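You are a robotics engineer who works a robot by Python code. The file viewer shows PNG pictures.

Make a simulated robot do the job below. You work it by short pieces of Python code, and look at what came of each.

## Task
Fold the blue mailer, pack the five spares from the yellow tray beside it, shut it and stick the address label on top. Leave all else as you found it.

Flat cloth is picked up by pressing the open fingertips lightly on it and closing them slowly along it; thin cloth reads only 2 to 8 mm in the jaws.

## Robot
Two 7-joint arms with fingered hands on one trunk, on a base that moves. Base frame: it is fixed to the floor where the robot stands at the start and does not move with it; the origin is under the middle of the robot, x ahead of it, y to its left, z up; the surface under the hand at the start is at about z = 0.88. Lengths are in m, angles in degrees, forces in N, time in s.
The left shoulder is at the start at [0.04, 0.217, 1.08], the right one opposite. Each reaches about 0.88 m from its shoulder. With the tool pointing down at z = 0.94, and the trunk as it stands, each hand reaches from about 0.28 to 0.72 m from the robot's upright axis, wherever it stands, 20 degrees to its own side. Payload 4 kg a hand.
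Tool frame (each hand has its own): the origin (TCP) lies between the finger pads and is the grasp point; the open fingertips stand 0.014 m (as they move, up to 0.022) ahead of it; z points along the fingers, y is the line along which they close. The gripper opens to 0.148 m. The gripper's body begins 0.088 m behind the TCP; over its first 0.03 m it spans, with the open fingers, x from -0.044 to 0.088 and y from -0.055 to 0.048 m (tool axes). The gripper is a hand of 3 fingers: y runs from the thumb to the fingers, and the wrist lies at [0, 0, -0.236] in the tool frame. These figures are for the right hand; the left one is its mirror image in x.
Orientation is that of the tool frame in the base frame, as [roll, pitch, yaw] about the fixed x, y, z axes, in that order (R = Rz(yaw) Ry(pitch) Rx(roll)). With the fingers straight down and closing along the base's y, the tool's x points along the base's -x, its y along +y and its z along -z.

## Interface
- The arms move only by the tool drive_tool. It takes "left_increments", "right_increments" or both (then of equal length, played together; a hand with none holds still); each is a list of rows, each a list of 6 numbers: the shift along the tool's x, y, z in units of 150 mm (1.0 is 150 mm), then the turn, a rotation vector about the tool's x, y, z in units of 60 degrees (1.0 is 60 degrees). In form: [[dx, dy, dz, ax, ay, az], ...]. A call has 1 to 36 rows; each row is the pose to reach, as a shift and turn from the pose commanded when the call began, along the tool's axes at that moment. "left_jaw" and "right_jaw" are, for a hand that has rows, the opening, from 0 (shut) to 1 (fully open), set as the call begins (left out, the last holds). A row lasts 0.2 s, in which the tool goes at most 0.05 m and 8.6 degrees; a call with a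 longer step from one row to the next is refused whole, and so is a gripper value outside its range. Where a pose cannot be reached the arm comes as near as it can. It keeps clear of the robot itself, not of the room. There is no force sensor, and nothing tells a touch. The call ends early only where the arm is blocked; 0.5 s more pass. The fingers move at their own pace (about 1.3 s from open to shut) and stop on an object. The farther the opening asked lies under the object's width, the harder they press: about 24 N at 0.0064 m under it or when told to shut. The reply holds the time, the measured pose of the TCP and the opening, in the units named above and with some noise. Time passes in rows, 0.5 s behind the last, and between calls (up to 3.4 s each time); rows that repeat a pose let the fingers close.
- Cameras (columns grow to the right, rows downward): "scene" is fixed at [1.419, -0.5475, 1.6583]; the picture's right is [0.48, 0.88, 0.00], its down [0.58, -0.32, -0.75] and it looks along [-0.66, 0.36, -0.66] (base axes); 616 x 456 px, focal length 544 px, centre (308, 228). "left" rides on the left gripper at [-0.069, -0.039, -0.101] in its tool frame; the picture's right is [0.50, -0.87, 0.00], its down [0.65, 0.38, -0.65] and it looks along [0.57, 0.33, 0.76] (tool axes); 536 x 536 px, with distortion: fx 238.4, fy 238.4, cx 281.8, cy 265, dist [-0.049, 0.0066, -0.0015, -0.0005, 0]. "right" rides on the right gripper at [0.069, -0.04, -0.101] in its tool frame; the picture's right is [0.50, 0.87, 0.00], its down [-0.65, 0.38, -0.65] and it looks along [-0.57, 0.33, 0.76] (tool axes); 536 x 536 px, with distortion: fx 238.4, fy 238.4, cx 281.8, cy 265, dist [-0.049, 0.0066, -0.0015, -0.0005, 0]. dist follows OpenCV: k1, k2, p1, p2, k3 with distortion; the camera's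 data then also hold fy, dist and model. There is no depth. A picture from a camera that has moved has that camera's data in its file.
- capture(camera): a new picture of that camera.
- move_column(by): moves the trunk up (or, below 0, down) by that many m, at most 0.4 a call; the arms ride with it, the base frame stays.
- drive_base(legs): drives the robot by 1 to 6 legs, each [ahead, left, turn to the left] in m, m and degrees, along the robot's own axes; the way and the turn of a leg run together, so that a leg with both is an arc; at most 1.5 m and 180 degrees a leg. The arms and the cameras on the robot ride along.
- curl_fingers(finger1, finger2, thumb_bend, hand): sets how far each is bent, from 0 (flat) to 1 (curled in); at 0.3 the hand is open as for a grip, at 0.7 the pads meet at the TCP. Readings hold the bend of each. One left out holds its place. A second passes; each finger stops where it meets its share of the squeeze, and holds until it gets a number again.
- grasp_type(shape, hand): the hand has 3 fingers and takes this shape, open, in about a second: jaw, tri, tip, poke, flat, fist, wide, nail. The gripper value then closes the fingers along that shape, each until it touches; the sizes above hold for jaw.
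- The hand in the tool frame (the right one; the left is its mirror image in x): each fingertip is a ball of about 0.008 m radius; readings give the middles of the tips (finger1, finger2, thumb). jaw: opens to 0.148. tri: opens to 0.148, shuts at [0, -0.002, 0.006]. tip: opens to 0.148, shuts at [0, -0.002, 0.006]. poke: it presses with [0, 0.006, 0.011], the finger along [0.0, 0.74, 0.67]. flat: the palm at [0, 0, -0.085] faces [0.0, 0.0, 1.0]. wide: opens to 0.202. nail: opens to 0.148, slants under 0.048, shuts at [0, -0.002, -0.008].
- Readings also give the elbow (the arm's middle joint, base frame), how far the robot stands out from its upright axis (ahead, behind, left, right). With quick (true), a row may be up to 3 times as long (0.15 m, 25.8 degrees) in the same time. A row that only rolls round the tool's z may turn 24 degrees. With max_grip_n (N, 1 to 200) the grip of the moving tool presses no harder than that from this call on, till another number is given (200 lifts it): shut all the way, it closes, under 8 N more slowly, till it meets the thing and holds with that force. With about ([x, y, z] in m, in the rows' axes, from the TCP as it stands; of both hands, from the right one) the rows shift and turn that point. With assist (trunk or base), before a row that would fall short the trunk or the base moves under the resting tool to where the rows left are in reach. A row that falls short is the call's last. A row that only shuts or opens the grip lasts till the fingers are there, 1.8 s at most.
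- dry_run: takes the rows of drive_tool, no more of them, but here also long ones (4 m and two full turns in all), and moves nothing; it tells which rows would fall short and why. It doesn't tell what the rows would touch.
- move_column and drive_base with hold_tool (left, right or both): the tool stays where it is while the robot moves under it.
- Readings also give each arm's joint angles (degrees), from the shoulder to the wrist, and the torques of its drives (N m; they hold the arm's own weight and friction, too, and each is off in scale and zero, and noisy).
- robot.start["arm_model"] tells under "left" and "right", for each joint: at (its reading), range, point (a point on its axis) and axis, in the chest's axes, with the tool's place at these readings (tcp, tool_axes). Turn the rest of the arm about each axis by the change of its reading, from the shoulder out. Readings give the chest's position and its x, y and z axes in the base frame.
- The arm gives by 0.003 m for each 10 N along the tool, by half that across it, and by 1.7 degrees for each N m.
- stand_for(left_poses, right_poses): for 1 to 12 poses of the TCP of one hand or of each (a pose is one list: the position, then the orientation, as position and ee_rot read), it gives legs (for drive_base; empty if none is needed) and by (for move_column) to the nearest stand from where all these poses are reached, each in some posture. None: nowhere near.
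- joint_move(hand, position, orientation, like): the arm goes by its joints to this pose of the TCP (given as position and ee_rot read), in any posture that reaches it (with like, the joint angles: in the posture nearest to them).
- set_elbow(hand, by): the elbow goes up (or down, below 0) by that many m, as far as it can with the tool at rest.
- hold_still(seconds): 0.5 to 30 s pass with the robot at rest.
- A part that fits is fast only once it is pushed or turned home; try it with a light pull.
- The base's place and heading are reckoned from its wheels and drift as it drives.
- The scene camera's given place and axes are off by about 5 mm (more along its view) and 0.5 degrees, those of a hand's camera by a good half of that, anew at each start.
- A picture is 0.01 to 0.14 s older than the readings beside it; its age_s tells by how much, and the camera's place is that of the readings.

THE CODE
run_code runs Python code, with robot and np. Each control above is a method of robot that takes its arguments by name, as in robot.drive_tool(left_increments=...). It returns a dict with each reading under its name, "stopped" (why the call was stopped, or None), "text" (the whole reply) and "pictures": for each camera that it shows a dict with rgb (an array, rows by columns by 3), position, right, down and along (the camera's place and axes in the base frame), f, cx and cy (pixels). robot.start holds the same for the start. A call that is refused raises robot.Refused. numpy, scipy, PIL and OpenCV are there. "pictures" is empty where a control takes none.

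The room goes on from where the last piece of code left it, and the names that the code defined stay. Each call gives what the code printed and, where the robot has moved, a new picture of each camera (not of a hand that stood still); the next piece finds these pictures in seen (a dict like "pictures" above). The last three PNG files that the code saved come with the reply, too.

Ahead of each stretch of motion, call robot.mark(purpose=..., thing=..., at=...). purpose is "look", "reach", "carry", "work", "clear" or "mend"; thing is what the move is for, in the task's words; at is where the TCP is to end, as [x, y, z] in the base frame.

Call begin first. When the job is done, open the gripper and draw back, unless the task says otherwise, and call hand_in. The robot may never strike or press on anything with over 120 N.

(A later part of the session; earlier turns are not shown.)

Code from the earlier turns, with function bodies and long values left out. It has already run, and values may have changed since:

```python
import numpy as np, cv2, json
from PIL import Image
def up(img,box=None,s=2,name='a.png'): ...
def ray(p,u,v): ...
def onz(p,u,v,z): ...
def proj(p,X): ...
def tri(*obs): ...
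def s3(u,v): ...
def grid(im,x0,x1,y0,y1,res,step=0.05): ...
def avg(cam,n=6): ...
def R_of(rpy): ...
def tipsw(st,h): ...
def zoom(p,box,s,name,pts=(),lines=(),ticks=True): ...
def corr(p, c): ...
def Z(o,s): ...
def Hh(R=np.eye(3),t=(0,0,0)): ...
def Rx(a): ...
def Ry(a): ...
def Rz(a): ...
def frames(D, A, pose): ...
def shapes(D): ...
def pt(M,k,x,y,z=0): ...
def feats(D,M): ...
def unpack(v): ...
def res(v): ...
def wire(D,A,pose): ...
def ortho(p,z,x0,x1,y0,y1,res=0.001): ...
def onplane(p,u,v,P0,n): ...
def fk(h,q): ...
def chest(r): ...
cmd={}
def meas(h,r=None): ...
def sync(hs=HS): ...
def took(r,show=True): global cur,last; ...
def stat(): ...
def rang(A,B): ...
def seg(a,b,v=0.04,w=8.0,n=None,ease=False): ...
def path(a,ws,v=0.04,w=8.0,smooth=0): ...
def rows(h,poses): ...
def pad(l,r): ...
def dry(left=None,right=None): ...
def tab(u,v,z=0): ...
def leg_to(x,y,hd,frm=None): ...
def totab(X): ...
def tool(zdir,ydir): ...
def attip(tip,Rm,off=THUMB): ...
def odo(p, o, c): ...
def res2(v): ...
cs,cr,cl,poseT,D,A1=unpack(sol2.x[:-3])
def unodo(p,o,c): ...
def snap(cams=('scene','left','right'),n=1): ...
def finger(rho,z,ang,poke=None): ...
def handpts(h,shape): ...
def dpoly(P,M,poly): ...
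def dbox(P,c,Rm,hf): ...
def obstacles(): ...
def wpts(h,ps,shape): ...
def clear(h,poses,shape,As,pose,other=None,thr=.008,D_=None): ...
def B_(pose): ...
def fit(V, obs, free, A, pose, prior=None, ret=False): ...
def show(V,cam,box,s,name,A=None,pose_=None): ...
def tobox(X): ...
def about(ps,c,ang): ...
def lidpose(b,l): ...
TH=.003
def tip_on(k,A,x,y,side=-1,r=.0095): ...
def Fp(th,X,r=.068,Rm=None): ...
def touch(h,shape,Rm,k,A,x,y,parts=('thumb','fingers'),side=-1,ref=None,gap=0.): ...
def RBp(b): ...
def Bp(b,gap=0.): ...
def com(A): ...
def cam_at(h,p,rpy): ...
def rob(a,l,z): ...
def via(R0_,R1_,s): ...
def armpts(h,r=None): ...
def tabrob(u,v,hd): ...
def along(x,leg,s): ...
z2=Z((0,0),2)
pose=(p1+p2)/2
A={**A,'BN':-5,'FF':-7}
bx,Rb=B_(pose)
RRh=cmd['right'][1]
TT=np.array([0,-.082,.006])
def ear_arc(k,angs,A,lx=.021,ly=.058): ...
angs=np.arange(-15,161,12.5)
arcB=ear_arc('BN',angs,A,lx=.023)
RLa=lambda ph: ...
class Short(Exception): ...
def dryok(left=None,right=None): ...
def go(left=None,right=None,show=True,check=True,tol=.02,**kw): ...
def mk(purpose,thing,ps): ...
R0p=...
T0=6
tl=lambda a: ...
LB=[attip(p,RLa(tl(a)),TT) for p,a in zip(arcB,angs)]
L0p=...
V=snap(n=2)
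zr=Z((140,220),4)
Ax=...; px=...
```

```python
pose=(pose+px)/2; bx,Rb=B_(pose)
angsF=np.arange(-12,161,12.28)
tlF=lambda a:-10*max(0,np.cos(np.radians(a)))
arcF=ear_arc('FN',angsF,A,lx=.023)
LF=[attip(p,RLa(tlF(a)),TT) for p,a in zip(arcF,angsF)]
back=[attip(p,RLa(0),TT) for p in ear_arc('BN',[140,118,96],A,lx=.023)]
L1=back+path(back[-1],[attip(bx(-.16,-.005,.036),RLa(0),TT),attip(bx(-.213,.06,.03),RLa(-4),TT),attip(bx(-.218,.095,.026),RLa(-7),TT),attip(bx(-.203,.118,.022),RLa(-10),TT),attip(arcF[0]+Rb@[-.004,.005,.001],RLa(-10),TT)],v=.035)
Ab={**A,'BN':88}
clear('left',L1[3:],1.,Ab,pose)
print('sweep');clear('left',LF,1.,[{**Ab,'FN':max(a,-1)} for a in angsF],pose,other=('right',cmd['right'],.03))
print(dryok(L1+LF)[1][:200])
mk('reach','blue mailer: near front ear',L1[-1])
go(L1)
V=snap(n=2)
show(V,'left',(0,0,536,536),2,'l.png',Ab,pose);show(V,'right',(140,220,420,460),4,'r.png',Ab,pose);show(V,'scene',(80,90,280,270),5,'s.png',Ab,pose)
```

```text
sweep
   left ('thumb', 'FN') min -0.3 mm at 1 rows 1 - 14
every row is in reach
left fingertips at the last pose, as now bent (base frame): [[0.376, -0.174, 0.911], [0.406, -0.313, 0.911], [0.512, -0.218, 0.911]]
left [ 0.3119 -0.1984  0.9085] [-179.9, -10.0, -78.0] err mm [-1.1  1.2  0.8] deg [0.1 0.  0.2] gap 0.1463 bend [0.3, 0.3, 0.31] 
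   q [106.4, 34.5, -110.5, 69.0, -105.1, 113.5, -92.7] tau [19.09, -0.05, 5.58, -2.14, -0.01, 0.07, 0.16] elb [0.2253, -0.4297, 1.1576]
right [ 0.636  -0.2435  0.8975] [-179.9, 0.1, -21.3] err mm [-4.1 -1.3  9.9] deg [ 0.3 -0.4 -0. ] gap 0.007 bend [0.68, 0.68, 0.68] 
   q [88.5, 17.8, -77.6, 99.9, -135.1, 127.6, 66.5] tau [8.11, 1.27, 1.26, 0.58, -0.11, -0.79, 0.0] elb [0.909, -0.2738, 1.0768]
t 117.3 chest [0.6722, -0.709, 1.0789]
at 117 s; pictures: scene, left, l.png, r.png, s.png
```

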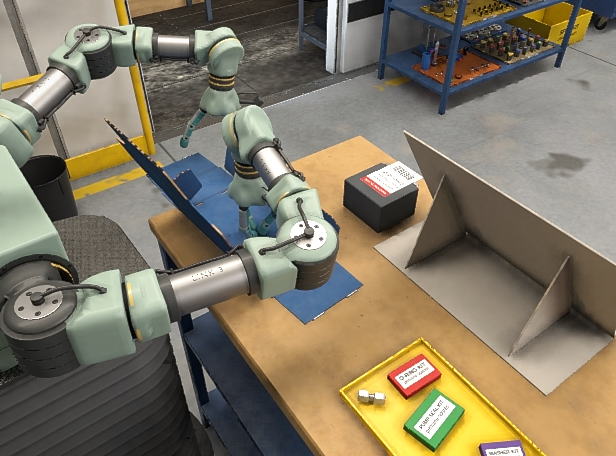

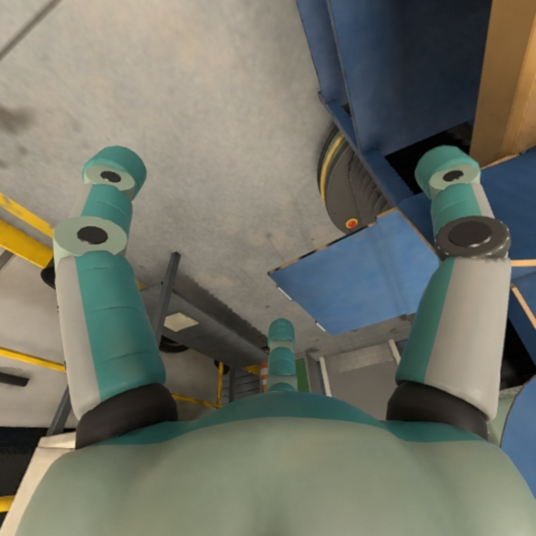

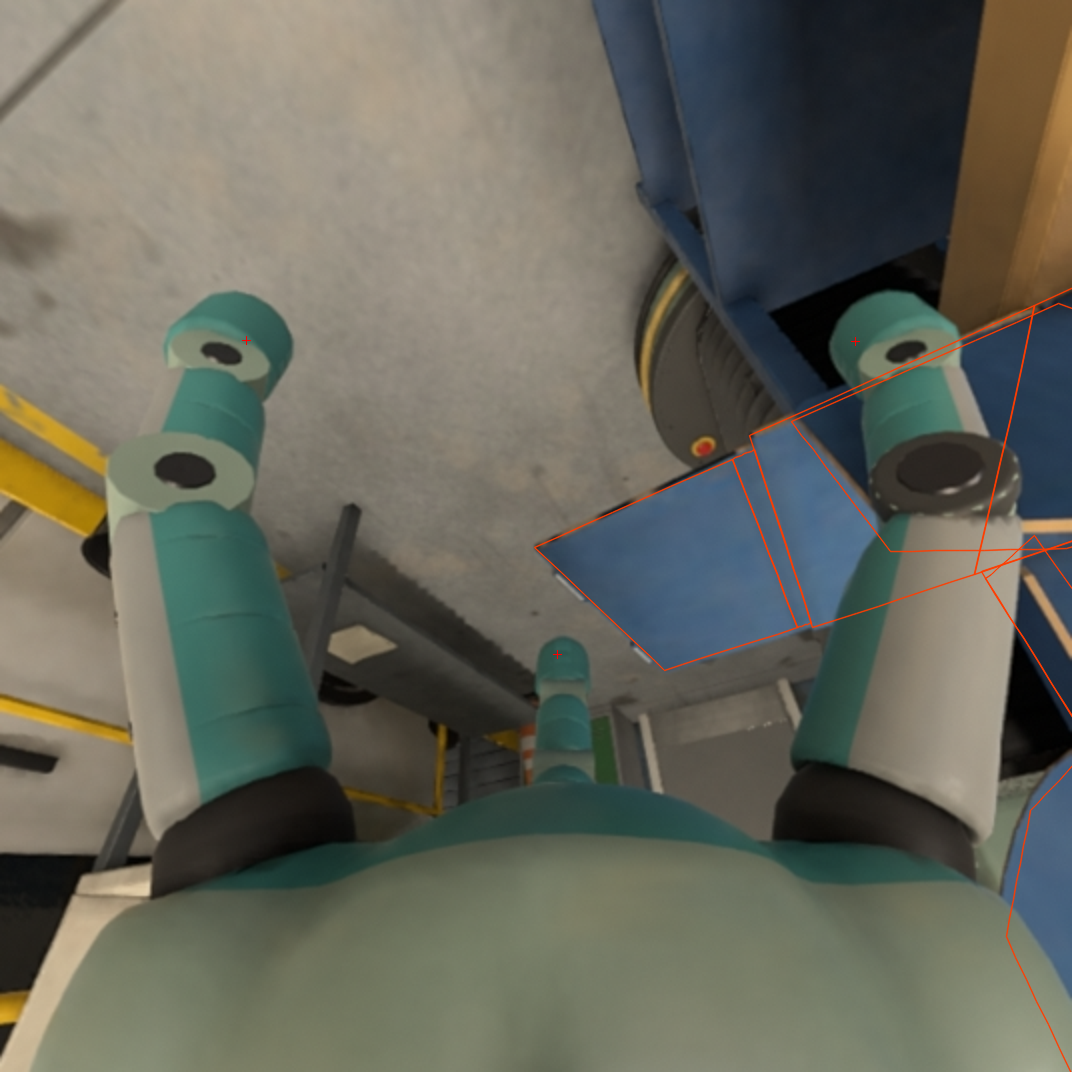

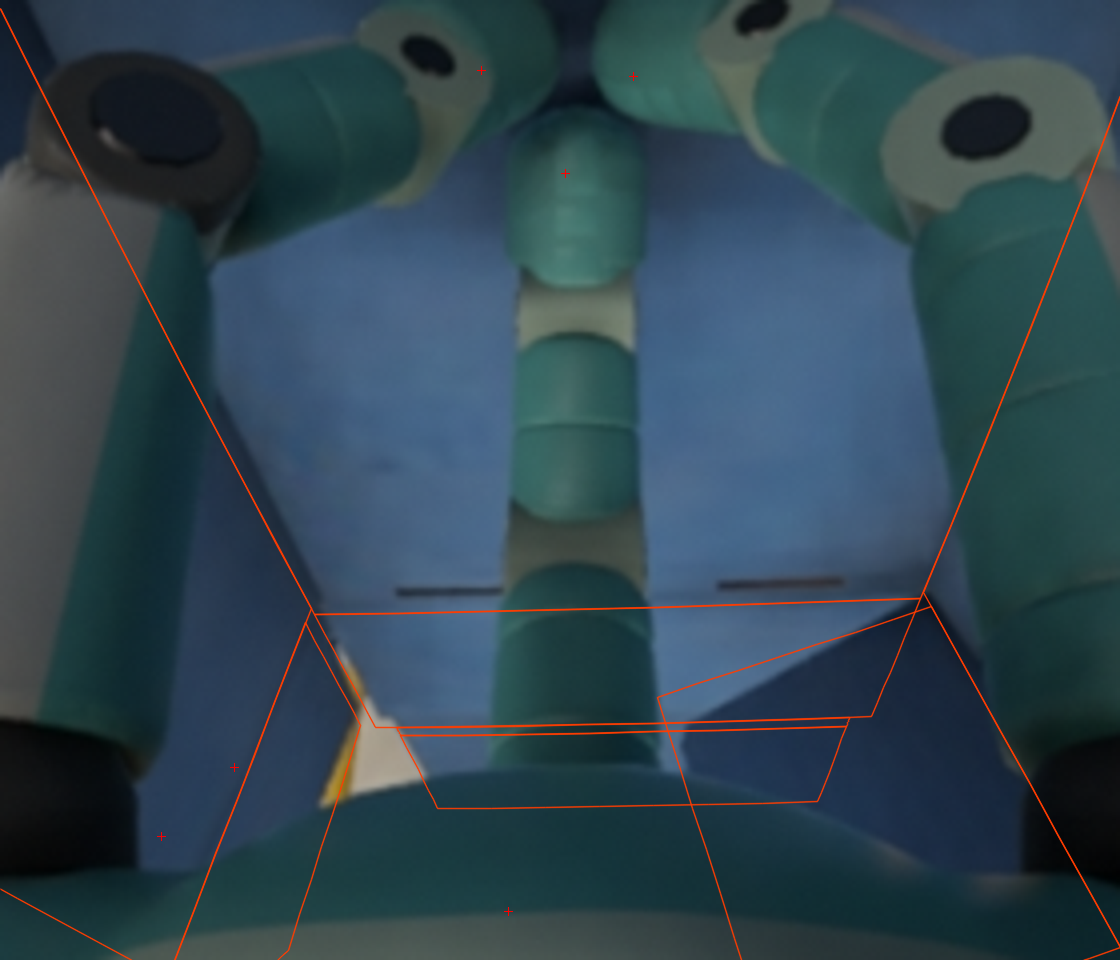

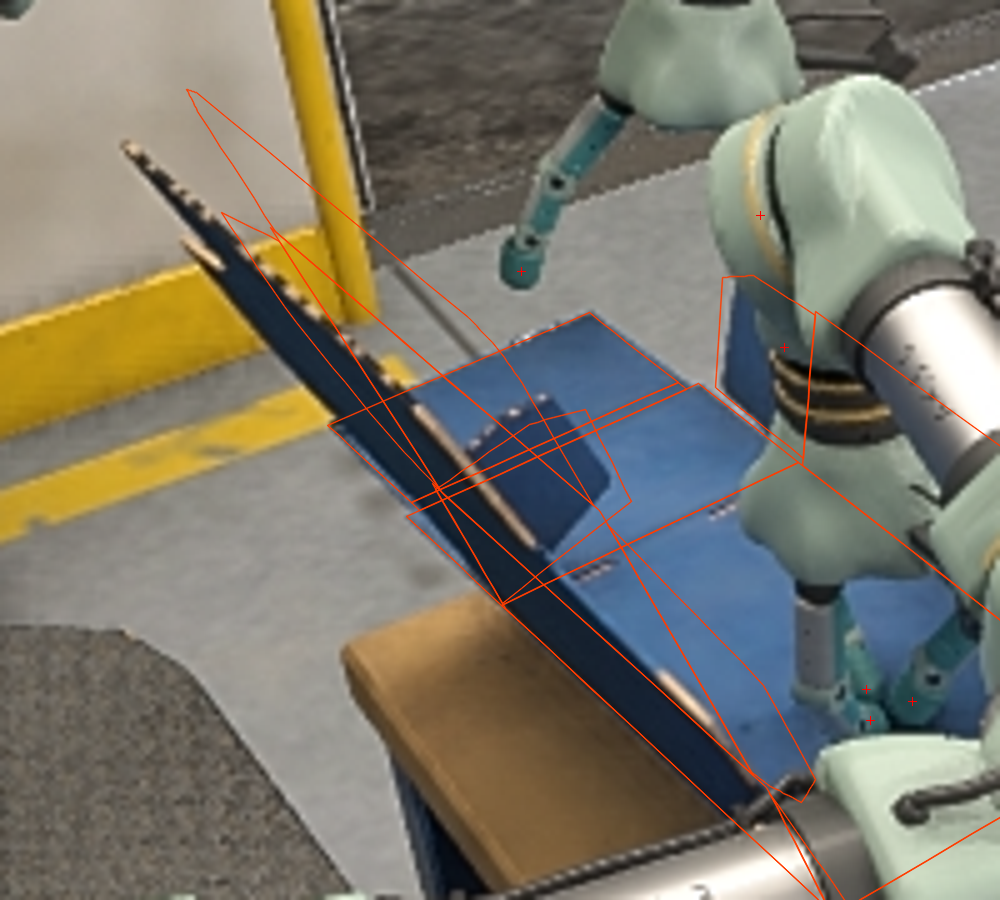

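```python
zs=Z((80,90),5)
Ax,px=fit(V,{'right':{'BN1':zr(680,726),'slNR':zr(781,583)},'scene':{'BN1':zs(611,484),'BN2':zs(550,396)},'left':{'iN2':z2(536,547),'iN3':z2(664,670)}},['BN','B'],{**A,'B':70,'BN':85},pose)
show(V,'scene',(80,90,280,270),5,'s.png',Ax,pose)
```

```text
fit {'BN': (77.5, 3.0), 'B': (71.7, 2.0)} rms 0.92 table [0.1386 0.1594 0.8826]
at 117 s; pictures: s.png
```

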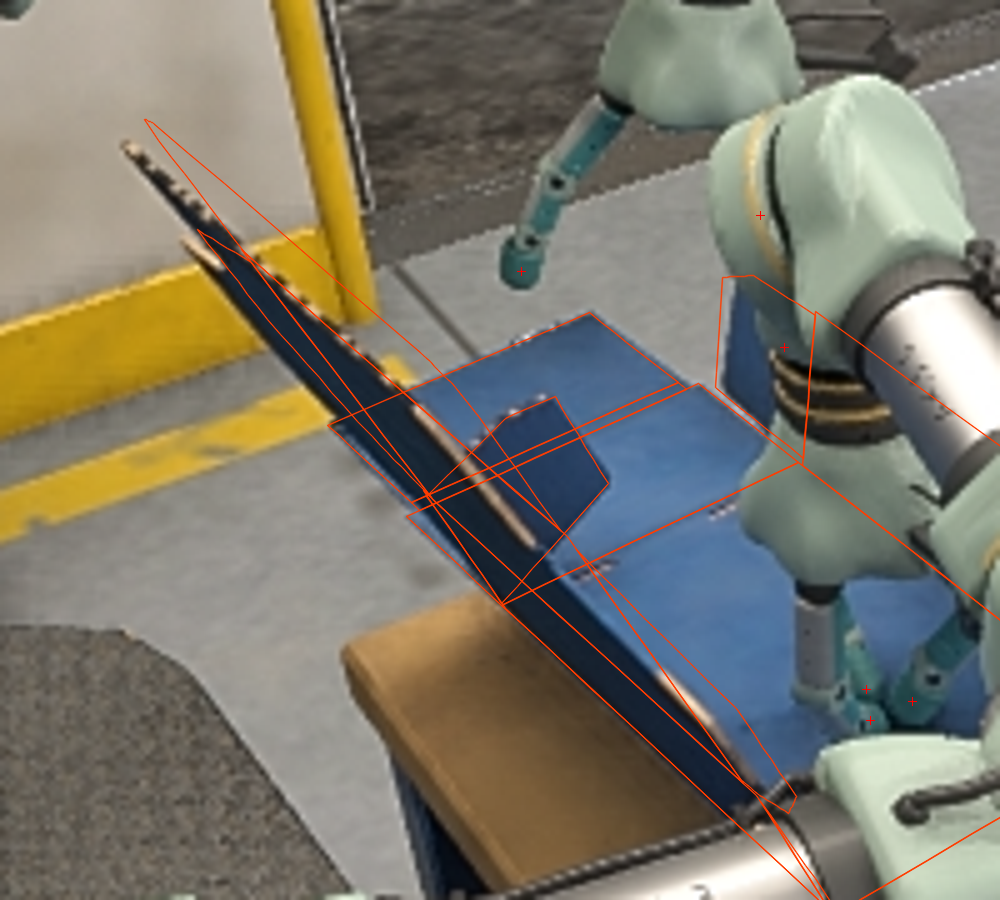

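```python
A={**A,'B':70.5,'BN':77.5}
lxs=np.interp(angsF,[60,120],[.023,.015])
arcF=[ear_arc('FN',[a],A,lx=l)[0] for a,l in zip(angsF,lxs)]
LF=[attip(p,RLa(tlF(a)),TT) for p,a in zip(arcF,angsF)]
backF=[attip(p,RLa(0),TT) for p in ear_arc('FN',[160,140,118,96,72],A,lx=.017,ly=.056)]
out=path(backF[-1],[attip(bx(-.19,.01,.04),RLa(0),TT)],v=.035)
clear('left',LF+backF+out,1.,[{**A,'FN':max(a,-1)} for a in list(angsF)+[160,140,118,96,78]+[78]*len(out)],pose,other=('right',cmd['right'],.03))
mk('work','blue mailer: near front ear',out[-1])
go(LF+backF+out)
V=snap(n=2);Ab={**A,'FN':78}
show(V,'left',(0,0,536,536),2,'l.png',Ab,pose);show(V,'right',(140,220,420,460),4,'r.png',Ab,pose);show(V,'scene',(80,90,280,270),5,'s.png',Ab,pose)
```

```text
left ('thumb', 'FN') min -0.3 mm at 1 rows 1 - 19
left [ 0.3226 -0.302   0.9276] [-180.0, 0.1, -78.1] err mm [-0.9  1.9 -1. ] deg [ 0.  -0.1  0.3] gap 0.1469 bend [0.3, 0.3, 0.3] 
   q [112.3, 53.2, -104.8, 109.1, -111.1, 107.7, -67.1] tau [15.26, -2.52, 5.71, -2.22, -0.14, 0.04, 0.02] elb [0.1493, -0.5191, 1.1638]
right [ 0.6362 -0.2437  0.8983] [-179.8, 0.0, -21.3] err mm [-3.9 -1.5 10.7] deg [ 0.4 -0.3  0. ] gap 0.0069 bend [0.68, 0.67, 0.68] 
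   q [88.6, 17.7, -77.6, 99.7, -134.9, 127.6, 66.2] tau [7.85, 0.82, 1.19, -0.02, -0.4, -0.91, 0.08] elb [0.9116, -0.2721, 1.0772]
t 122.3 chest [0.6714, -0.7083, 1.0799]
at 122 s; pictures: scene, left, l.png, r.png, s.png
```

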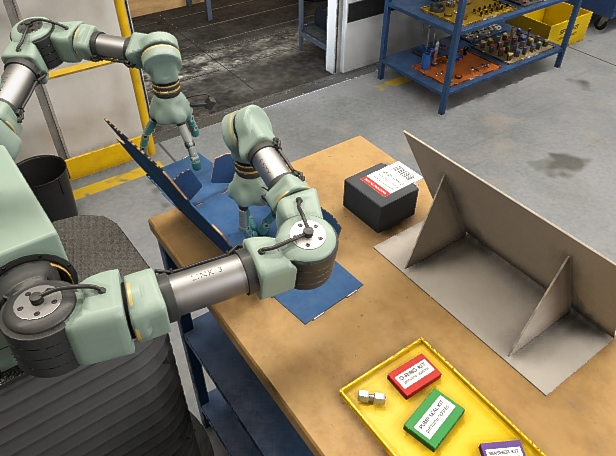

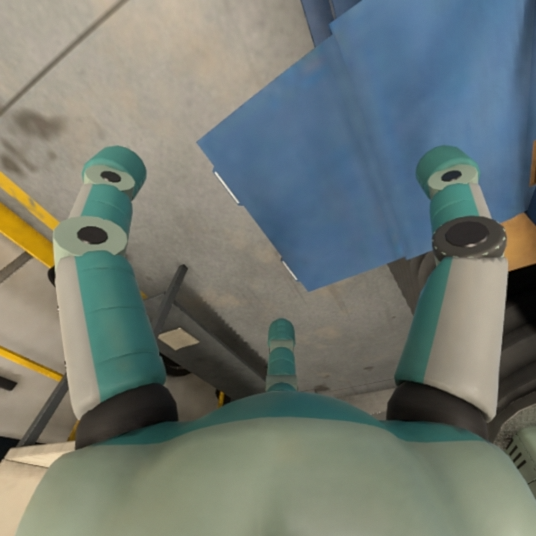

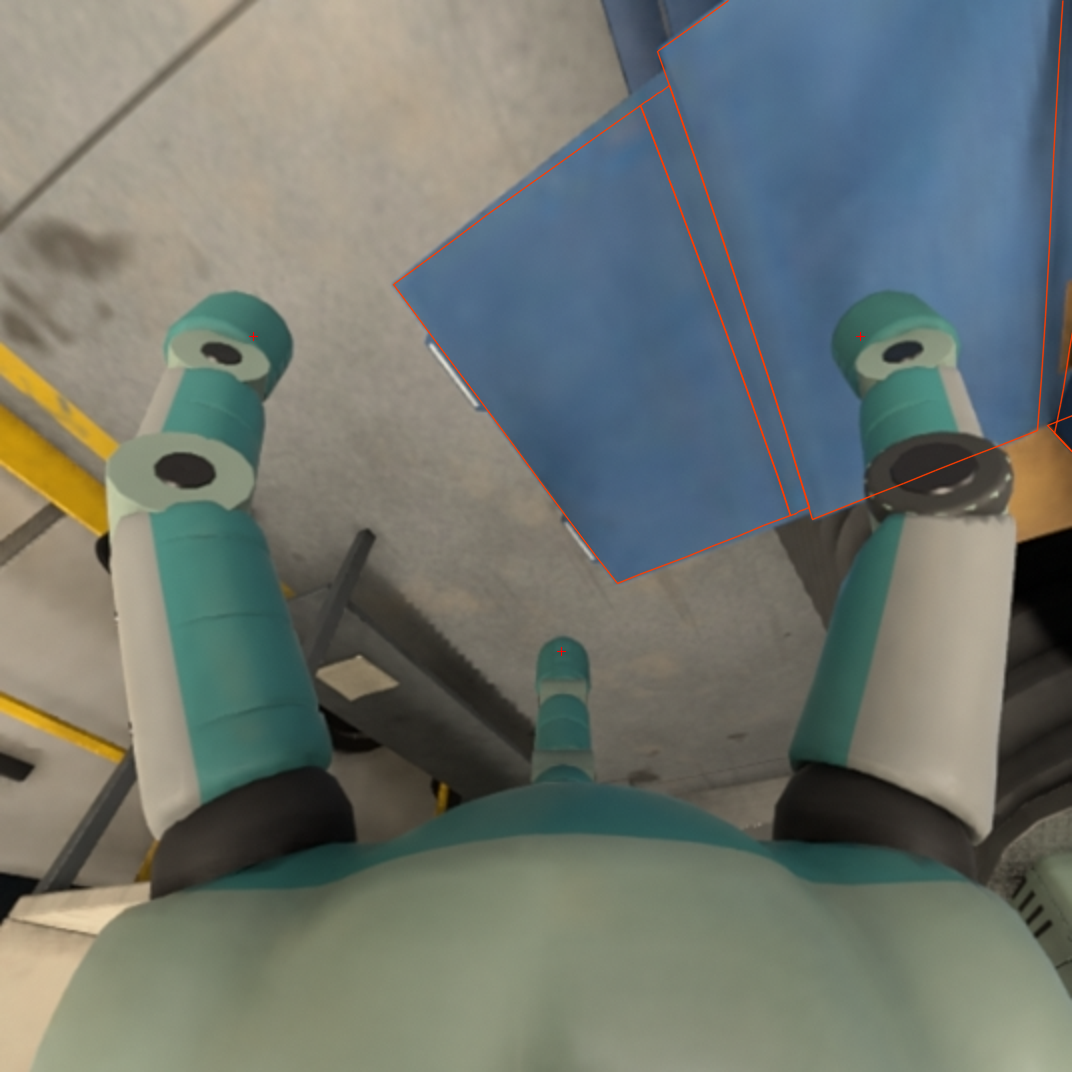

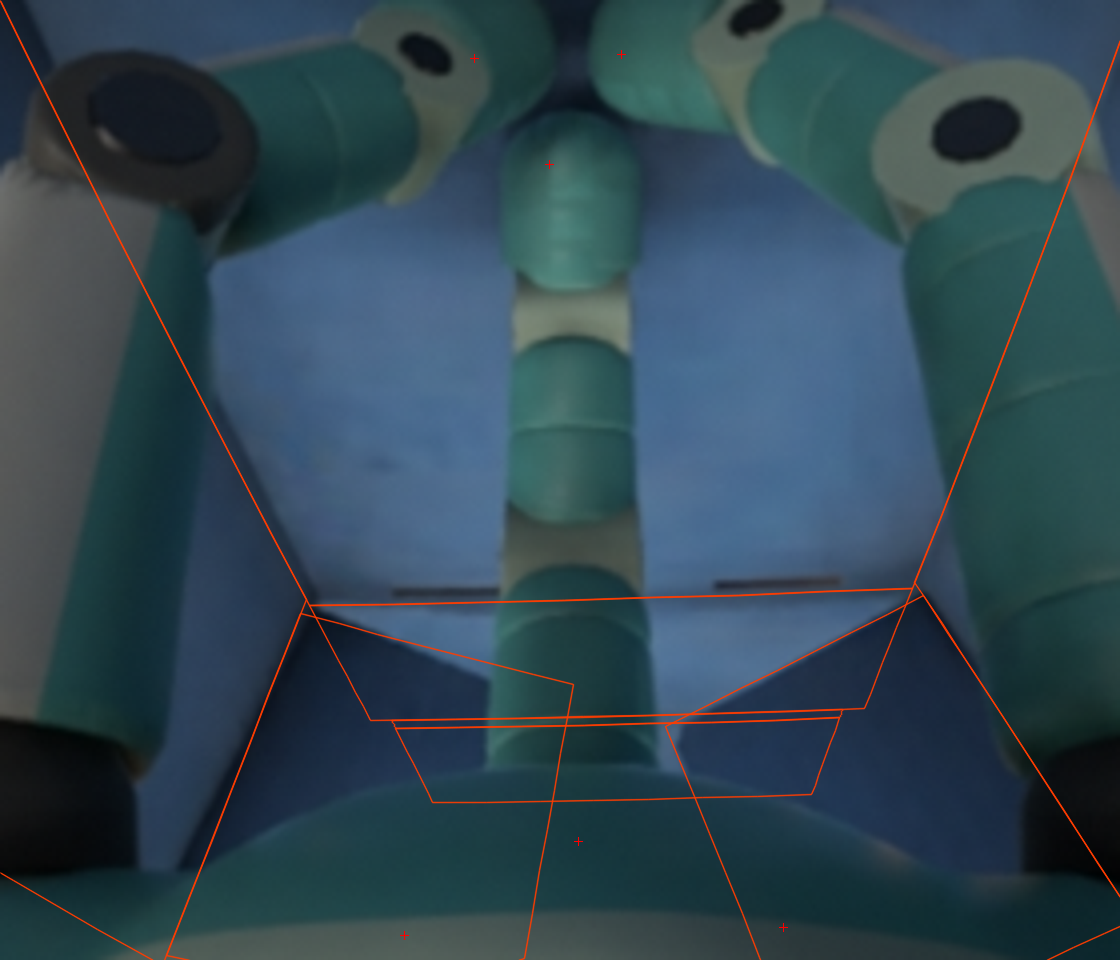

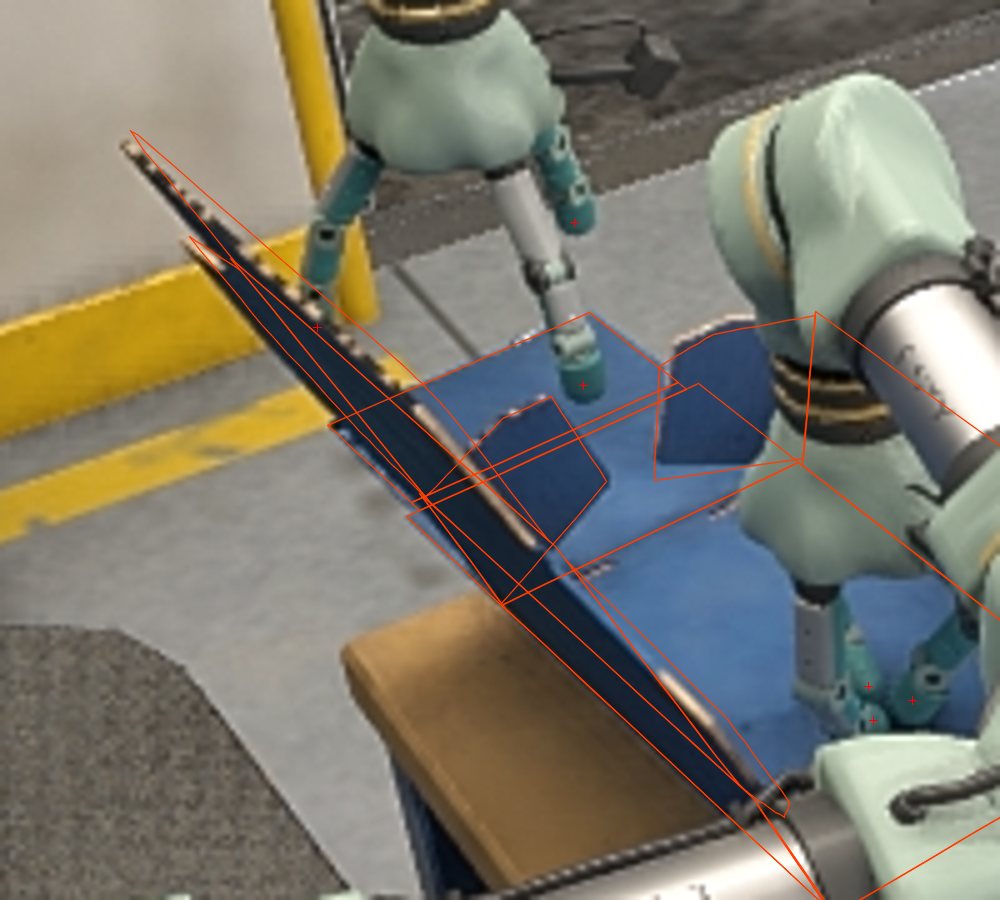

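```python
Ax,px=fit(V,{'scene':{'FN1':zs(658,463),'FN2':zs(668,357),'FN3':zs(722,321),'BN1':zs(611,484),'BN2':zs(550,396)},'right':{'BN1':zr(680,726)}},['FN','F','BN'],{**A,'FN':75},pose)
show(V,'scene',(150,130,270,230),8,'s.png',None,pose)
print(handpts('left',1.)['thumb'].round(3));print(handpts('left',.1)['thumb'].round(3))
```

```text
fit {'FN': (76.9, 2.3), 'F': (75.2, 1.0), 'BN': (78.0, 1.5)} rms 1.05 table [0.1386 0.1594 0.8826]
[[ 0.    -0.043 -0.077  0.01 ]
 [ 0.    -0.049 -0.069  0.01 ]
 [ 0.    -0.054 -0.061  0.01 ]
 [ 0.    -0.06  -0.052  0.01 ]
 [ 0.    -0.065 -0.044  0.01 ]
 [ 0.    -0.069 -0.034  0.01 ]
 [ 0.    -0.072 -0.024  0.01 ]
 [ 0.    -0.075 -0.014  0.01 ]
 [ 0.    -0.079 -0.004  0.01 ]
 [ 0.    -0.082  0.006  0.01 ]]
[[ 0.    -0.04  -0.075  0.01 ]
 [ 0.    -0.041 -0.066  0.01 ]
 [ 0.    -0.043 -0.056  0.01 ]
 [ 0.    -0.045 -0.046  0.01 ]
 [ 0.    -0.047 -0.037  0.01 ]
 [ 0.    -0.04  -0.028  0.01 ]
 [ 0.    -0.034 -0.02   0.01 ]
 [ 0.    -0.028 -0.011  0.01 ]
 [ 0.    -0.022 -0.003  0.01 ]
 [ 0.    -0.015  0.006  0.01 ]]
at 122 s; pictures: s.png
```

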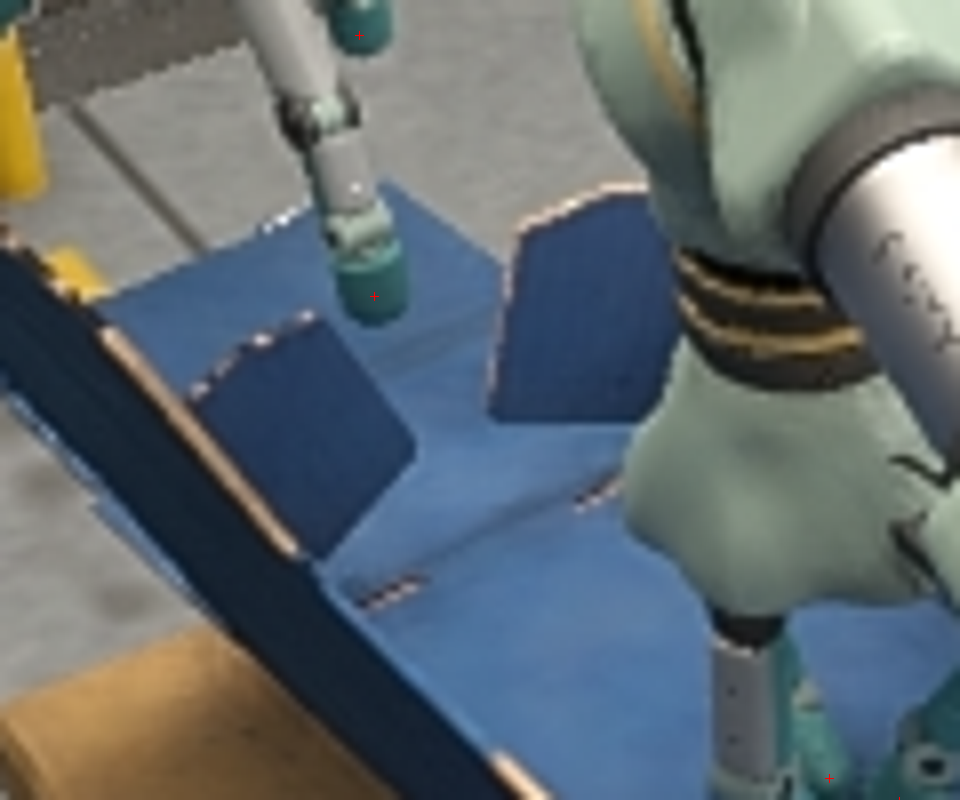

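```python
A={**Ax}
from scipy.optimize import minimize
from PIL import ImageDraw
HS_,SP_,HI_=.0828,.0075,.082
def chain(th):
    # local 2D: x inward (+), z up, hinge o at origin; returns points and directions
    P=[np.zeros(2)];dirs=[];a=0
    for t,l in zip(th,(HS_,SP_,HI_)):
        a+=t;d=np.array([-np.cos(a),np.sin(a)]);dirs.append(d);P.append(P[-1]+l*d)
    return P,dirs
def hand2(tip,psi,op):
    rho=.008+.074*op;s,c=np.sin(np.radians(psi)),np.cos(np.radians(psi));z=np.array([s,-c]);y=np.array([-c,-s])
    T=np.array(tip)+rho*y-.006*z;H=handpts('left',op)
    f=lambda Q:T+Q[:,1:2]*y+Q[:,2:3]*z
    dens=lambda Q:np.concatenate([np.linspace(Q[i],Q[i+1],3)[:-1] for i in range(len(Q)-1)]+[Q[-1:]])
    return dens(f(H['thumb'])),dens(f(H['fingers'][:10])),T
def sdist(Q,p,d,l):
    n=np.array([-d[1],d[0]])*(-1 if False else 1); # inner-face normal
    n=np.array([d[1],-d[0]]);u=(Q-p)@d;w=(Q-p)@n+TH/2
    du=np.abs(u-l/2)-l/2;dw=np.abs(w)-TH/2
    return np.hypot(np.maximum(du,0),np.maximum(dw,0))+np.minimum(np.maximum(du,dw),0),u,w
def sim(seq,mu,th0=(0,0,0),kk=1.,sub=4):
    K=kk*np.array([.18,.165,.165])/(np.pi/4);th=np.radians(th0).astype(float);mx=th.copy()*2;out=[];anch=[]
    for a,b in zip([seq[0]]+seq[:-1],seq):
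      for s in np.linspace(0,1,sub+1)[1:]:
        q=np.array(a)*(1-s)+np.array(b)*s;Tq,Fq,_=hand2(q[:2],q[2],q[3]);Q=np.r_[Tq,Fq];nT=len(Tq)
        def E(x,ret=False):
            P,dd=chain(x);e=.5*np.sum(K*(x-.5*mx)**2);cs=[]
            for j,l in enumerate((HS_,SP_,HI_)):
                sd,u,w=sdist(Q,P[j],dd[j],l);pen=.0095-sd
                for sl in(slice(0,nT),slice(nT,None)):
                    i=np.argmax(pen[sl])+sl.start
                    if pen[i]>0: e+=.5*4000*pen[i]**2;cs.append((j,i,u[i],4000*pen[i],w[i]))
                for (jj,i,u0,N,_) in anch:
                    if jj==j: e+=mu*N*np.sqrt((u[i]-u0)**2+1e-8)
            e+=.5*20*max(0,x[0]-np.pi/2)**2+.5*20*max(0,x[1]+x[2]-np.pi)**2
            sd,_,_=sdist(np.array([[.003,.083]]),P[2],dd[2],HI_);e+=.5*4000*max(0,.0005-sd[0])**2
            return cs if ret else e
        th=minimize(E,th,method='Nelder-Mead',options=dict(xatol=2e-4,fatol=1e-8,initial_simplex=th+np.r_[np.zeros((1,3)),np.eye(3)*.02])).x
        anch=E(th,True);mx=np.maximum(mx,th)
      out.append((th.copy(),anch,Tq,Fq))
    return out
def draw2(outs,name):
    im=Image.new('RGB',(1200,800),'white');dr=ImageDraw.Draw(im)
    n=len(outs[0]);idx=np.linspace(0,n-1,12).round().astype(int)
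    for k,i in enumerate(idx):
        ox,oy=(k%4)*300+200,(k//4)*266+215;f=lambda p:(ox+p[0]*1000,oy-p[1]*1000)
        dr.line([f((0,0)),f((.09,0))],fill='black',width=2);dr.line([f((.003,0)),f((.003,.083))],fill='gray',width=2)
        for o,col in zip(outs,('blue','red','green')):
            dr.line([f(p) for p in chain(o[i][0])[0]],fill=col,width=2)
        for p in np.r_[outs[0][i][2][::2],outs[0][i][3][::2]]:
            x,y=f(p);dr.ellipse([x-9.5,y-9.5,x+9.5,y+9.5],outline='teal')
        dr.text((ox-190,oy-205),str(i),fill='black')
    im.save(name)
def thumb_at(to,ph,d):
    P,dd=chain(np.radians([to,ph/2,ph/2]));n=np.array([dd[2][1],-dd[2][0]]);return P[2]+d*dd[2]-n*.0125
def fing_at(to,e):
    P,dd=chain(np.radians([to,0,0]));n=np.array([dd[0][1],-dd[0][0]]);return e*dd[0]-n*.0125
for to,ph,d in[(0,0,.06),(15,13,.06),(30,27,.06),(45,42,.06),(60,55,.06),(72,62,.058),(82,66,.056),(90,70,.055),(90,90,.055),(90,110,.055),(90,130,.055),(90,150,.055),(90,180,.055)]:
    t=thumb_at(to,ph,d);es=np.linspace(0,.083,84);dist=np.array([np.linalg.norm(fing_at(to,e)-t) for e in es]);e=es[np.argmin(abs(dist-.087))];v=t-fing_at(to,e)
    print(to,ph,t.round(4),'e',e.round(3),'psi',np.degrees(np.arctan2(v[1],v[0])).round(1),np.linalg.norm(v).round(3))
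```

```text
0 0 [-0.1503 -0.0125] e 0.063 psi 180.0 0.087
15 13 [-0.1458  0.0413] e 0.066 psi 155.3 0.087
30 27 [-0.1203  0.0901] e 0.068 psi 129.5 0.087
45 42 [-0.0772  0.1247] e 0.069 psi 103.0 0.087
60 55 [-0.0277  0.1389] e 0.069 psi 78.3 0.087
72 62 [0.0074 0.1365] e 0.066 psi 62.9 0.087
82 66 [0.0325 0.1291] e 0.063 psi 51.9 0.087
90 70 [0.0517 0.1195] e 0.061 psi 42.3 0.087
90 90 [0.0603 0.1006] e 0.053 psi 33.2 0.087
90 110 [0.0621 0.08  ] e 0.035 psi 31.1 0.087
90 130 [0.057  0.0602] e 0.008 psi 36.9 0.087
90 150 [0.0456 0.0434] e 0.0 psi 36.7 0.072
90 180 [0.02   0.0278] e 0.083 psi -59.5 0.064
at 122 s; pictures: none, as the robot has not moved
```

```python
OP=.68
seq=[(-.19,-.022,62,OP),(-.155,-.022,62,OP),(-.151,.01,62,OP),(-.145,.041,62,OP),(-.134,.067,62,OP),(-.119,.09,62,OP),(-.099,.109,62,OP),(-.077,.123,62,OP),(-.053,.132,62,OP),(-.028,.136,62,OP),(-.008,.136,62,OP),(.010,.133,60,OP),(.031,.127,53,OP),(.048,.118,46,OP),(.055,.108,39,OP),(.059,.098,34,OP),(.061,.088,31,OP),(.061,.078,30,OP),
 (.058,.066,18,.56),(.05,.052,8,.46),(.036,.042,0,.33),(.0205,.036,0,.19)]
outs=[sim(seq,m) for m in(.3,.6,1.)]
for i in range(len(seq)):
    print(i,seq[i],*[str(np.degrees(o[i][0]).round(0))+' '+' '.join('%s%d:%.0f/%.1fN'%('T' if c[1]<19 else 'F',c[0],c[2]*1000,c[3]) for c in o[i][1]) for o in outs],sep=' | ')
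draw2(outs,'a.png')
```

```text
0 | (-0.19, -0.022, 62, 0.68) | [0. 0. 0.]  | [0. 0. 0.]  | [0. 0. 0.] 
1 | (-0.155, -0.022, 62, 0.68) | [1. 1. 1.] T2:89/0.1N | [1. 1. 1.] T2:89/0.1N | [1. 1. 1.] T2:89/0.1N
2 | (-0.151, 0.01, 62, 0.68) | [8. 5. 4.] T2:88/0.1N | [8. 5. 4.] T2:88/0.1N | [8. 5. 4.] T2:88/0.1N
3 | (-0.145, 0.041, 62, 0.68) | [15.  9.  8.] T2:85/0.2N | [15.  8.  8.] T2:85/0.2N | [15.  8.  8.] T2:85/0.2N
4 | (-0.134, 0.067, 62, 0.68) | [22. 11. 10.] T2:59/0.3N | [22. 11. 10.] T2:59/0.3N | [22. 11. 10.] T2:59/0.3N
5 | (-0.119, 0.09, 62, 0.68) | [30. 15. 13.] T2:59/0.4N | [30. 15. 13.] T2:59/0.4N | [30. 14. 13.] T2:59/0.3N
6 | (-0.099, 0.109, 62, 0.68) | [37. 19. 17.] T2:59/0.5N | [37. 19. 17.] T2:59/0.5N | [37. 19. 17.] T2:59/0.5N
7 | (-0.077, 0.123, 62, 0.68) | [44. 23. 21.] T2:59/0.6N | [44. 23. 20.] T2:59/0.6N | [44. 23. 20.] T2:59/0.6N
8 | (-0.053, 0.132, 62, 0.68) | [50. 28. 25.] T2:60/0.7N | [51. 27. 24.] T2:59/0.7N | [51. 27. 24.] T2:59/0.7N
9 | (-0.028, 0.136, 62, 0.68) | [56. 33. 30.] T2:62/0.9N | [58. 31. 28.] T2:59/0.8N | [58. 31. 28.] T2:59/0.8N
10 | (-0.008, 0.136, 62, 0.68) | [60. 37. 34.] F0:76/0.1N T2:65/0.9N | [63. 35. 31.] T2:60/0.8N | [64. 34. 30.] T2:59/0.8N
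11 | (0.01, 0.133, 60, 0.68) | [70. 36. 33.] F0:65/1.2N T2:59/1.0N | [70. 36. 33.] F0:65/1.6N T2:59/1.2N | [70. 36. 33.] F0:65/1.7N T2:59/1.2N
12 | (0.031, 0.127, 53, 0.68) | [81. 36. 33.] F0:60/1.7N T2:55/1.1N | [81. 36. 33.] F0:60/2.3N T2:55/1.2N | [80. 36. 34.] F0:60/3.4N T2:56/1.4N
13 | (0.048, 0.118, 46, 0.68) | [89. 37. 34.] F0:55/2.1N T2:52/1.3N | [89. 37. 34.] F0:55/2.9N T2:52/1.4N | [89. 37. 35.] F0:55/4.3N T2:53/1.6N
14 | (0.055, 0.108, 39, 0.68) | [89. 44. 39.] F0:53/1.0N T2:53/1.3N | [89. 44. 39.] F0:53/0.6N T2:53/1.2N | [89. 44. 38.] F0:53/0.2N T2:53/1.1N
15 | (0.059, 0.098, 34, 0.68) | [88. 49. 44.] F0:49/1.2N T2:55/1.4N | [89. 50. 44.] F0:49/0.6N T2:55/1.3N | [89. 50. 43.] T2:54/1.2N
16 | (0.061, 0.088, 31, 0.68) | [88. 55. 49.] F0:44/1.6N T2:57/1.5N | [88. 55. 49.] F0:43/0.8N T2:57/1.4N | [89. 55. 48.] T2:55/1.4N
17 | (0.061, 0.078, 30, 0.68) | [85. 60. 54.] F0:35/2.2N T2:61/1.6N | [86. 60. 54.] F0:35/1.2N T2:60/1.5N | [88. 60. 52.] T2:56/1.4N
18 | (0.058, 0.066, 18, 0.56) | [89. 63. 61.] F0:43/4.3N T2:56/2.2N | [88. 63. 62.] F0:43/5.2N T2:56/2.3N | [88. 63. 61.] F0:44/6.2N T2:57/2.5N
19 | (0.05, 0.052, 8, 0.46) | [88. 71. 69.] F0:44/5.7N T2:55/2.5N | [88. 70. 70.] F0:44/6.8N T2:56/2.6N | [87. 69. 71.] F0:44/8.0N T2:56/2.6N
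20 | (0.036, 0.042, 0, 0.33) | [87. 79. 79.] F0:43/7.2N T2:52/3.1N | [87. 77. 81.] F0:43/8.8N T2:53/3.3N | [87. 73. 84.] F0:43/9.7N T2:54/3.8N
21 | (0.0205, 0.036, 0, 0.19) | [87. 90. 86.] F0:37/8.5N T2:49/3.5N | [85. 85. 90.] F0:37/13.4N T2:51/3.8N | [84. 80. 94.] F0:37/14.3N T2:52/4.3N
at 122 s; pictures: a.png
```

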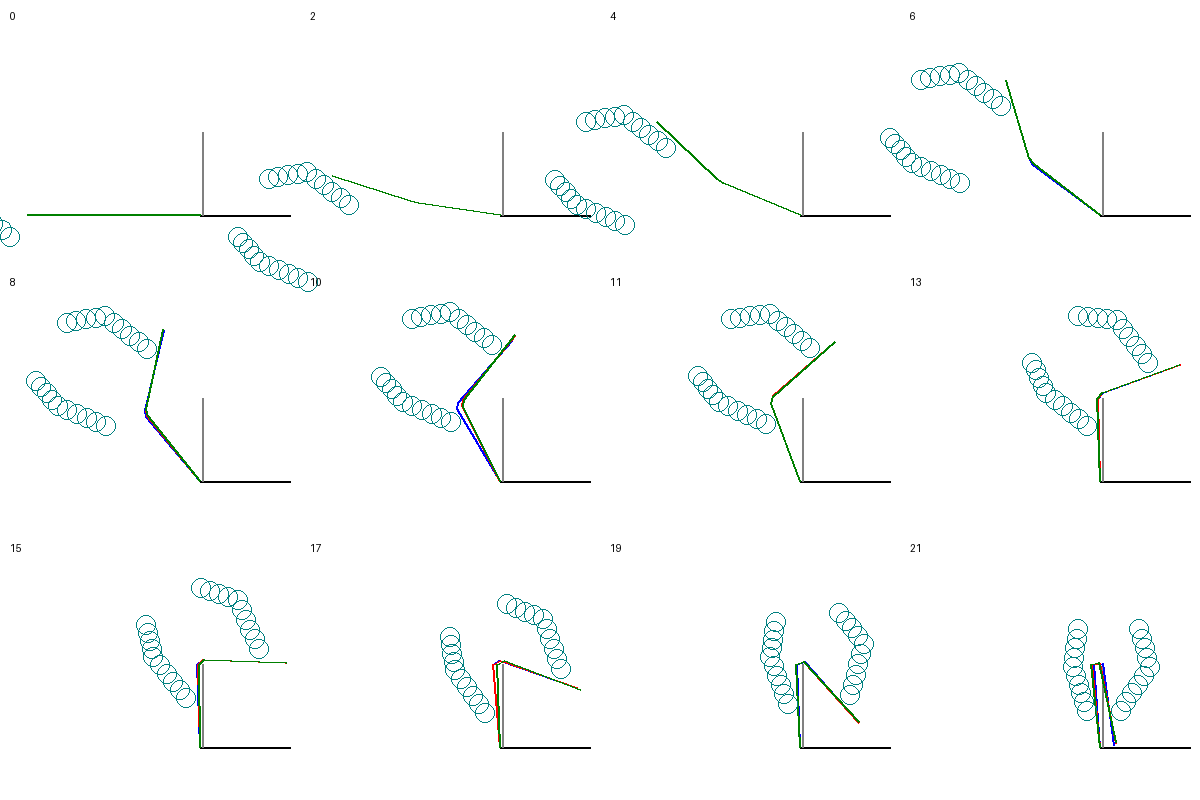

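```python
def rollpose(q,side=-1,Y=.003,Rb_=None):
    # side -1: near wall (inward=+X), +1: far wall
    x,z,psi,op=q;s,c=np.sin(np.radians(psi)),np.cos(np.radians(psi));inw=-side
    Rm=Rb@tool((inw*s,0,-c),(-inw*c,0,-s));rho=.008+.074*op
    return attip(bx(side*(D['a']-x),Y,z),Rm,np.array([0,-rho,.006]))
pre=path(cmd['left'],[rollpose((-.145,.04,30,OP)),rollpose((-.195,.014,54,OP)),rollpose((-.19,-.022,62,OP))],v=.04,smooth=1)
RP=[rollpose(q) for q in seq]
L1=path(pre[-1],[(p,R_,.025) for p,R_ in RP[1:16]],v=.025)
print(len(pre),len(L1))
clear('left',pre,OP,A,pose)
As=[{**A,'oN':np.degrees(o[0][0]),'sN':np.degrees(o[0][1]),'iN':np.degrees(o[0][2]),'BN':max(78,np.degrees(o[0][0])),'FN':max(78,np.degrees(o[0][0])),'B':80} for o in outs[1]]
for i in range(len(seq)):
    print(i);clear('left',[RP[i]],seq[i][3],As[i],pose,other=('right',cmd['right'],.03),thr=.012)
print(dryok(pre+L1+RP[16:])[1][:300])
```

```text
9 24
0
1
   left ('thumb', 'iN') min 2.3 mm at 0 rows 0 - 0
2
   left ('thumb', 'iN') min 1.9 mm at 0 rows 0 - 0
3
   left ('thumb', 'iN') min 0.2 mm at 0 rows 0 - 0
4
   left ('thumb', 'iN') min -0.1 mm at 0 rows 0 - 0
5
   left ('thumb', 'iN') min -0.1 mm at 0 rows 0 - 0
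6
   left ('thumb', 'iN') min -0.1 mm at 0 rows 0 - 0
7
   left ('thumb', 'iN') min -0.1 mm at 0 rows 0 - 0
8
   left ('thumb', 'iN') min -0.1 mm at 0 rows 0 - 0
9
   left ('thumb', 'iN') min -0.2 mm at 0 rows 0 - 0
10
   left ('thumb', 'iN') min -0.2 mm at 0 rows 0 - 0
   left ('fingers', 'oN') min 5.1 mm at 0 rows 0 - 0
   left ('fingers', 'sN') min 8.6 mm at 0 rows 0 - 0
11
   left ('thumb', 'iN') min -0.3 mm at 0 rows 0 - 0
   left ('fingers', 'oN') min -0.4 mm at 0 rows 0 - 0
   left ('fingers', 'sN') min 11.3 mm at 0 rows 0 - 0
12
   left ('thumb', 'iN') min -0.3 mm at 0 rows 0 - 0
   left ('fingers', 'FN') min 5.5 mm at 0 rows 0 - 0
   left ('fingers', 'BN') min 5.3 mm at 0 rows 0 - 0
   left ('fingers', 'oN') min -0.6 mm at 0 rows 0 - 0
13
   left ('thumb', 'iN') min -0.3 mm at 0 rows 0 - 0
   left ('fingers', 'FN') min 2.9 mm at 0 rows 0 - 0
   left ('fingers', 'BN') min 2.9 mm at 0 rows 0 - 0
   left ('fingers', 'oN') min -0.7 mm at 0 rows 0 - 0
14
   left ('thumb', 'iN') min -0.3 mm at 0 rows 0 - 0
   left ('fingers', 'FN') min 3.4 mm at 0 rows 0 - 0
   left ('fingers', 'BN') min 3.4 mm at 0 rows 0 - 0
   left ('fingers', 'oN') min -0.1 mm at 0 rows 0 - 0
15
   left ('thumb', 'iN') min -0.3 mm at 0 rows 0 - 0
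   left ('fingers', 'FN') min 3.5 mm at 0 rows 0 - 0
   left ('fingers', 'BN') min 3.4 mm at 0 rows 0 - 0
   left ('fingers', 'oN') min -0.1 mm at 0 rows 0 - 0
16
   left ('thumb', 'iN') min -0.3 mm at 0 rows 0 - 0
   left ('fingers', 'FN') min 3.4 mm at 0 rows 0 - 0
   left ('fingers', 'BN') min 3.3 mm at 0 rows 0 - 0
   left ('fingers', 'oN') min -0.2 mm at 0 rows 0 - 0
17
   left ('thumb', 'iN') min -0.3 mm at 0 rows 0 - 0
   left ('fingers', 'FN') min 3.0 mm at 0 rows 0 - 0
   left ('fingers', 'BN') min 2.8 mm at 0 rows 0 - 0
   left ('fingers', 'oN') min -0.3 mm at 0 rows 0 - 0
18
   left ('thumb', 'iN') min -0.6 mm at 0 rows 0 - 0
   left ('fingers', 'FN') min 2.0 mm at 0 rows 0 - 0
   left ('fingers', 'BN') min 1.9 mm at 0 rows 0 - 0
   left ('fingers', 'oN') min -1.3 mm at 0 rows 0 - 0
19
   left ('thumb', 'iN') min -0.6 mm at 0 rows 0 - 0
   left ('fingers', 'FN') min 1.4 mm at 0 rows 0 - 0
   left ('fingers', 'BN') min 1.3 mm at 0 rows 0 - 0
   left ('fingers', 'oN') min -1.7 mm at 0 rows 0 - 0
20
   left ('thumb', 'iN') min -0.8 mm at 0 rows 0 - 0
   left ('fingers', 'FN') min 0.3 mm at 0 rows 0 - 0
   left ('fingers', 'BN') min 0.1 mm at 0 rows 0 - 0
   left ('fingers', 'oN') min -2.2 mm at 0 rows 0 - 0
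   left ('fingers', 'sN') min 9.1 mm at 0 rows 0 - 0
21
   left ('thumb', 'iN') min -0.9 mm at 0 rows 0 - 0
   left ('fingers', 'FN') min -2.8 mm at 0 rows 0 - 0
   left ('fingers', 'BN') min -3.1 mm at 0 rows 0 - 0
   left ('fingers', 'oN') min -3.4 mm at 0 rows 0 - 0
   left ('fingers', 'sN') min 8.6 mm at 0 rows 0 - 0
   left ('fingers', 'iN') min 11.4 mm at 0 rows 0 - 0
every row is in reach
left fingertips at the last pose, as now bent (base frame): [[0.413, -0.218, 0.919], [0.443, -0.357, 0.919], [0.548, -0.261, 0.919]]
at 122 s; pictures: scene
```

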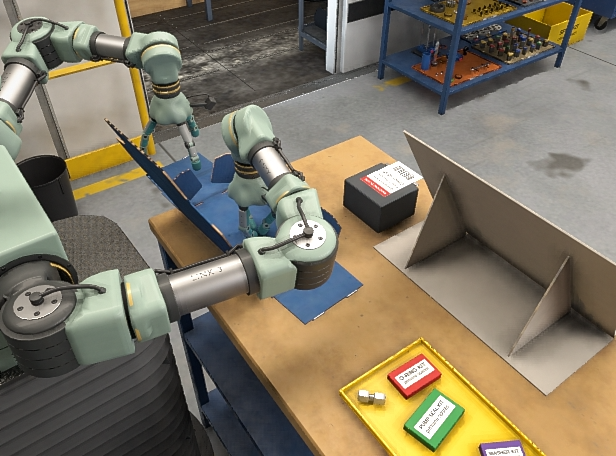

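```python
def resamp(ps,v=.03,w=7.5):
    c=np.r_[0,np.cumsum([max(np.linalg.norm(b[0]-a[0])/(b[2] if len(b)>2 else v),rang(a[1],b[1])/w,1e-6) for a,b in zip(ps[:-1],ps[1:])])]
    n=int(np.ceil(c[-1]-1e-9));out=[]
    for t in np.linspace(0,c[-1],n+1)[1:]:
        i=min(np.searchsorted(c,t,side='right')-1,len(ps)-2);s=min(1,(t-c[i])/(c[i+1]-c[i]))
        out.append((ps[i][0]*(1-s)+ps[i+1][0]*s,via(ps[i][1],ps[i+1][1],s)))
    return out
L1=resamp([pre[-1]]+RP[1:2],.02)+resamp(RP[1:14],.022)
mk('reach','blue mailer: near side wall',L1[1])
go(pre+L1[:2],left_jaw=OP,show=False)
mk('work','blue mailer: near side wall',L1[-1])
go(L1[2:])
V=snap(n=2);Ab=As[13]
show(V,'left',(0,0,536,536),2,'l.png',Ab,pose);show(V,'right',(140,220,420,460),4,'r.png',Ab,pose);show(V,'scene',(80,90,280,270),5,'s.png',None,pose)
```

```text
left [ 0.4725 -0.2771  0.9647] [-133.6, -0.2, -78.2] err mm [-0.7  1.5  1.9] deg [0.4 0.4 0.1] gap 0.1012 bend [0.43, 0.43, 0.42] 
   q [103.7, 57.2, -99.0, 111.3, -68.7, 61.5, -60.3] tau [13.89, -2.88, 5.75, -1.2, 0.19, -0.08, -0.01] elb [0.1342, -0.5328, 1.1264]
right [ 0.6358 -0.2439  0.8978] [-179.9, -0.1, -21.3] err mm [-4.3 -1.7 10.2] deg [ 0.3 -0.2 -0. ] gap 0.0072 bend [0.68, 0.68, 0.68] 
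   q [88.7, 17.8, -77.6, 99.6, -134.9, 127.7, 66.1] tau [8.6, 0.55, 1.0, 0.49, -0.06, -0.52, 0.07] elb [0.9125, -0.2746, 1.0792]
t 128.4 chest [0.6708, -0.7093, 1.0772]
at 128 s; pictures: scene, left, l.png, r.png, s.png
```

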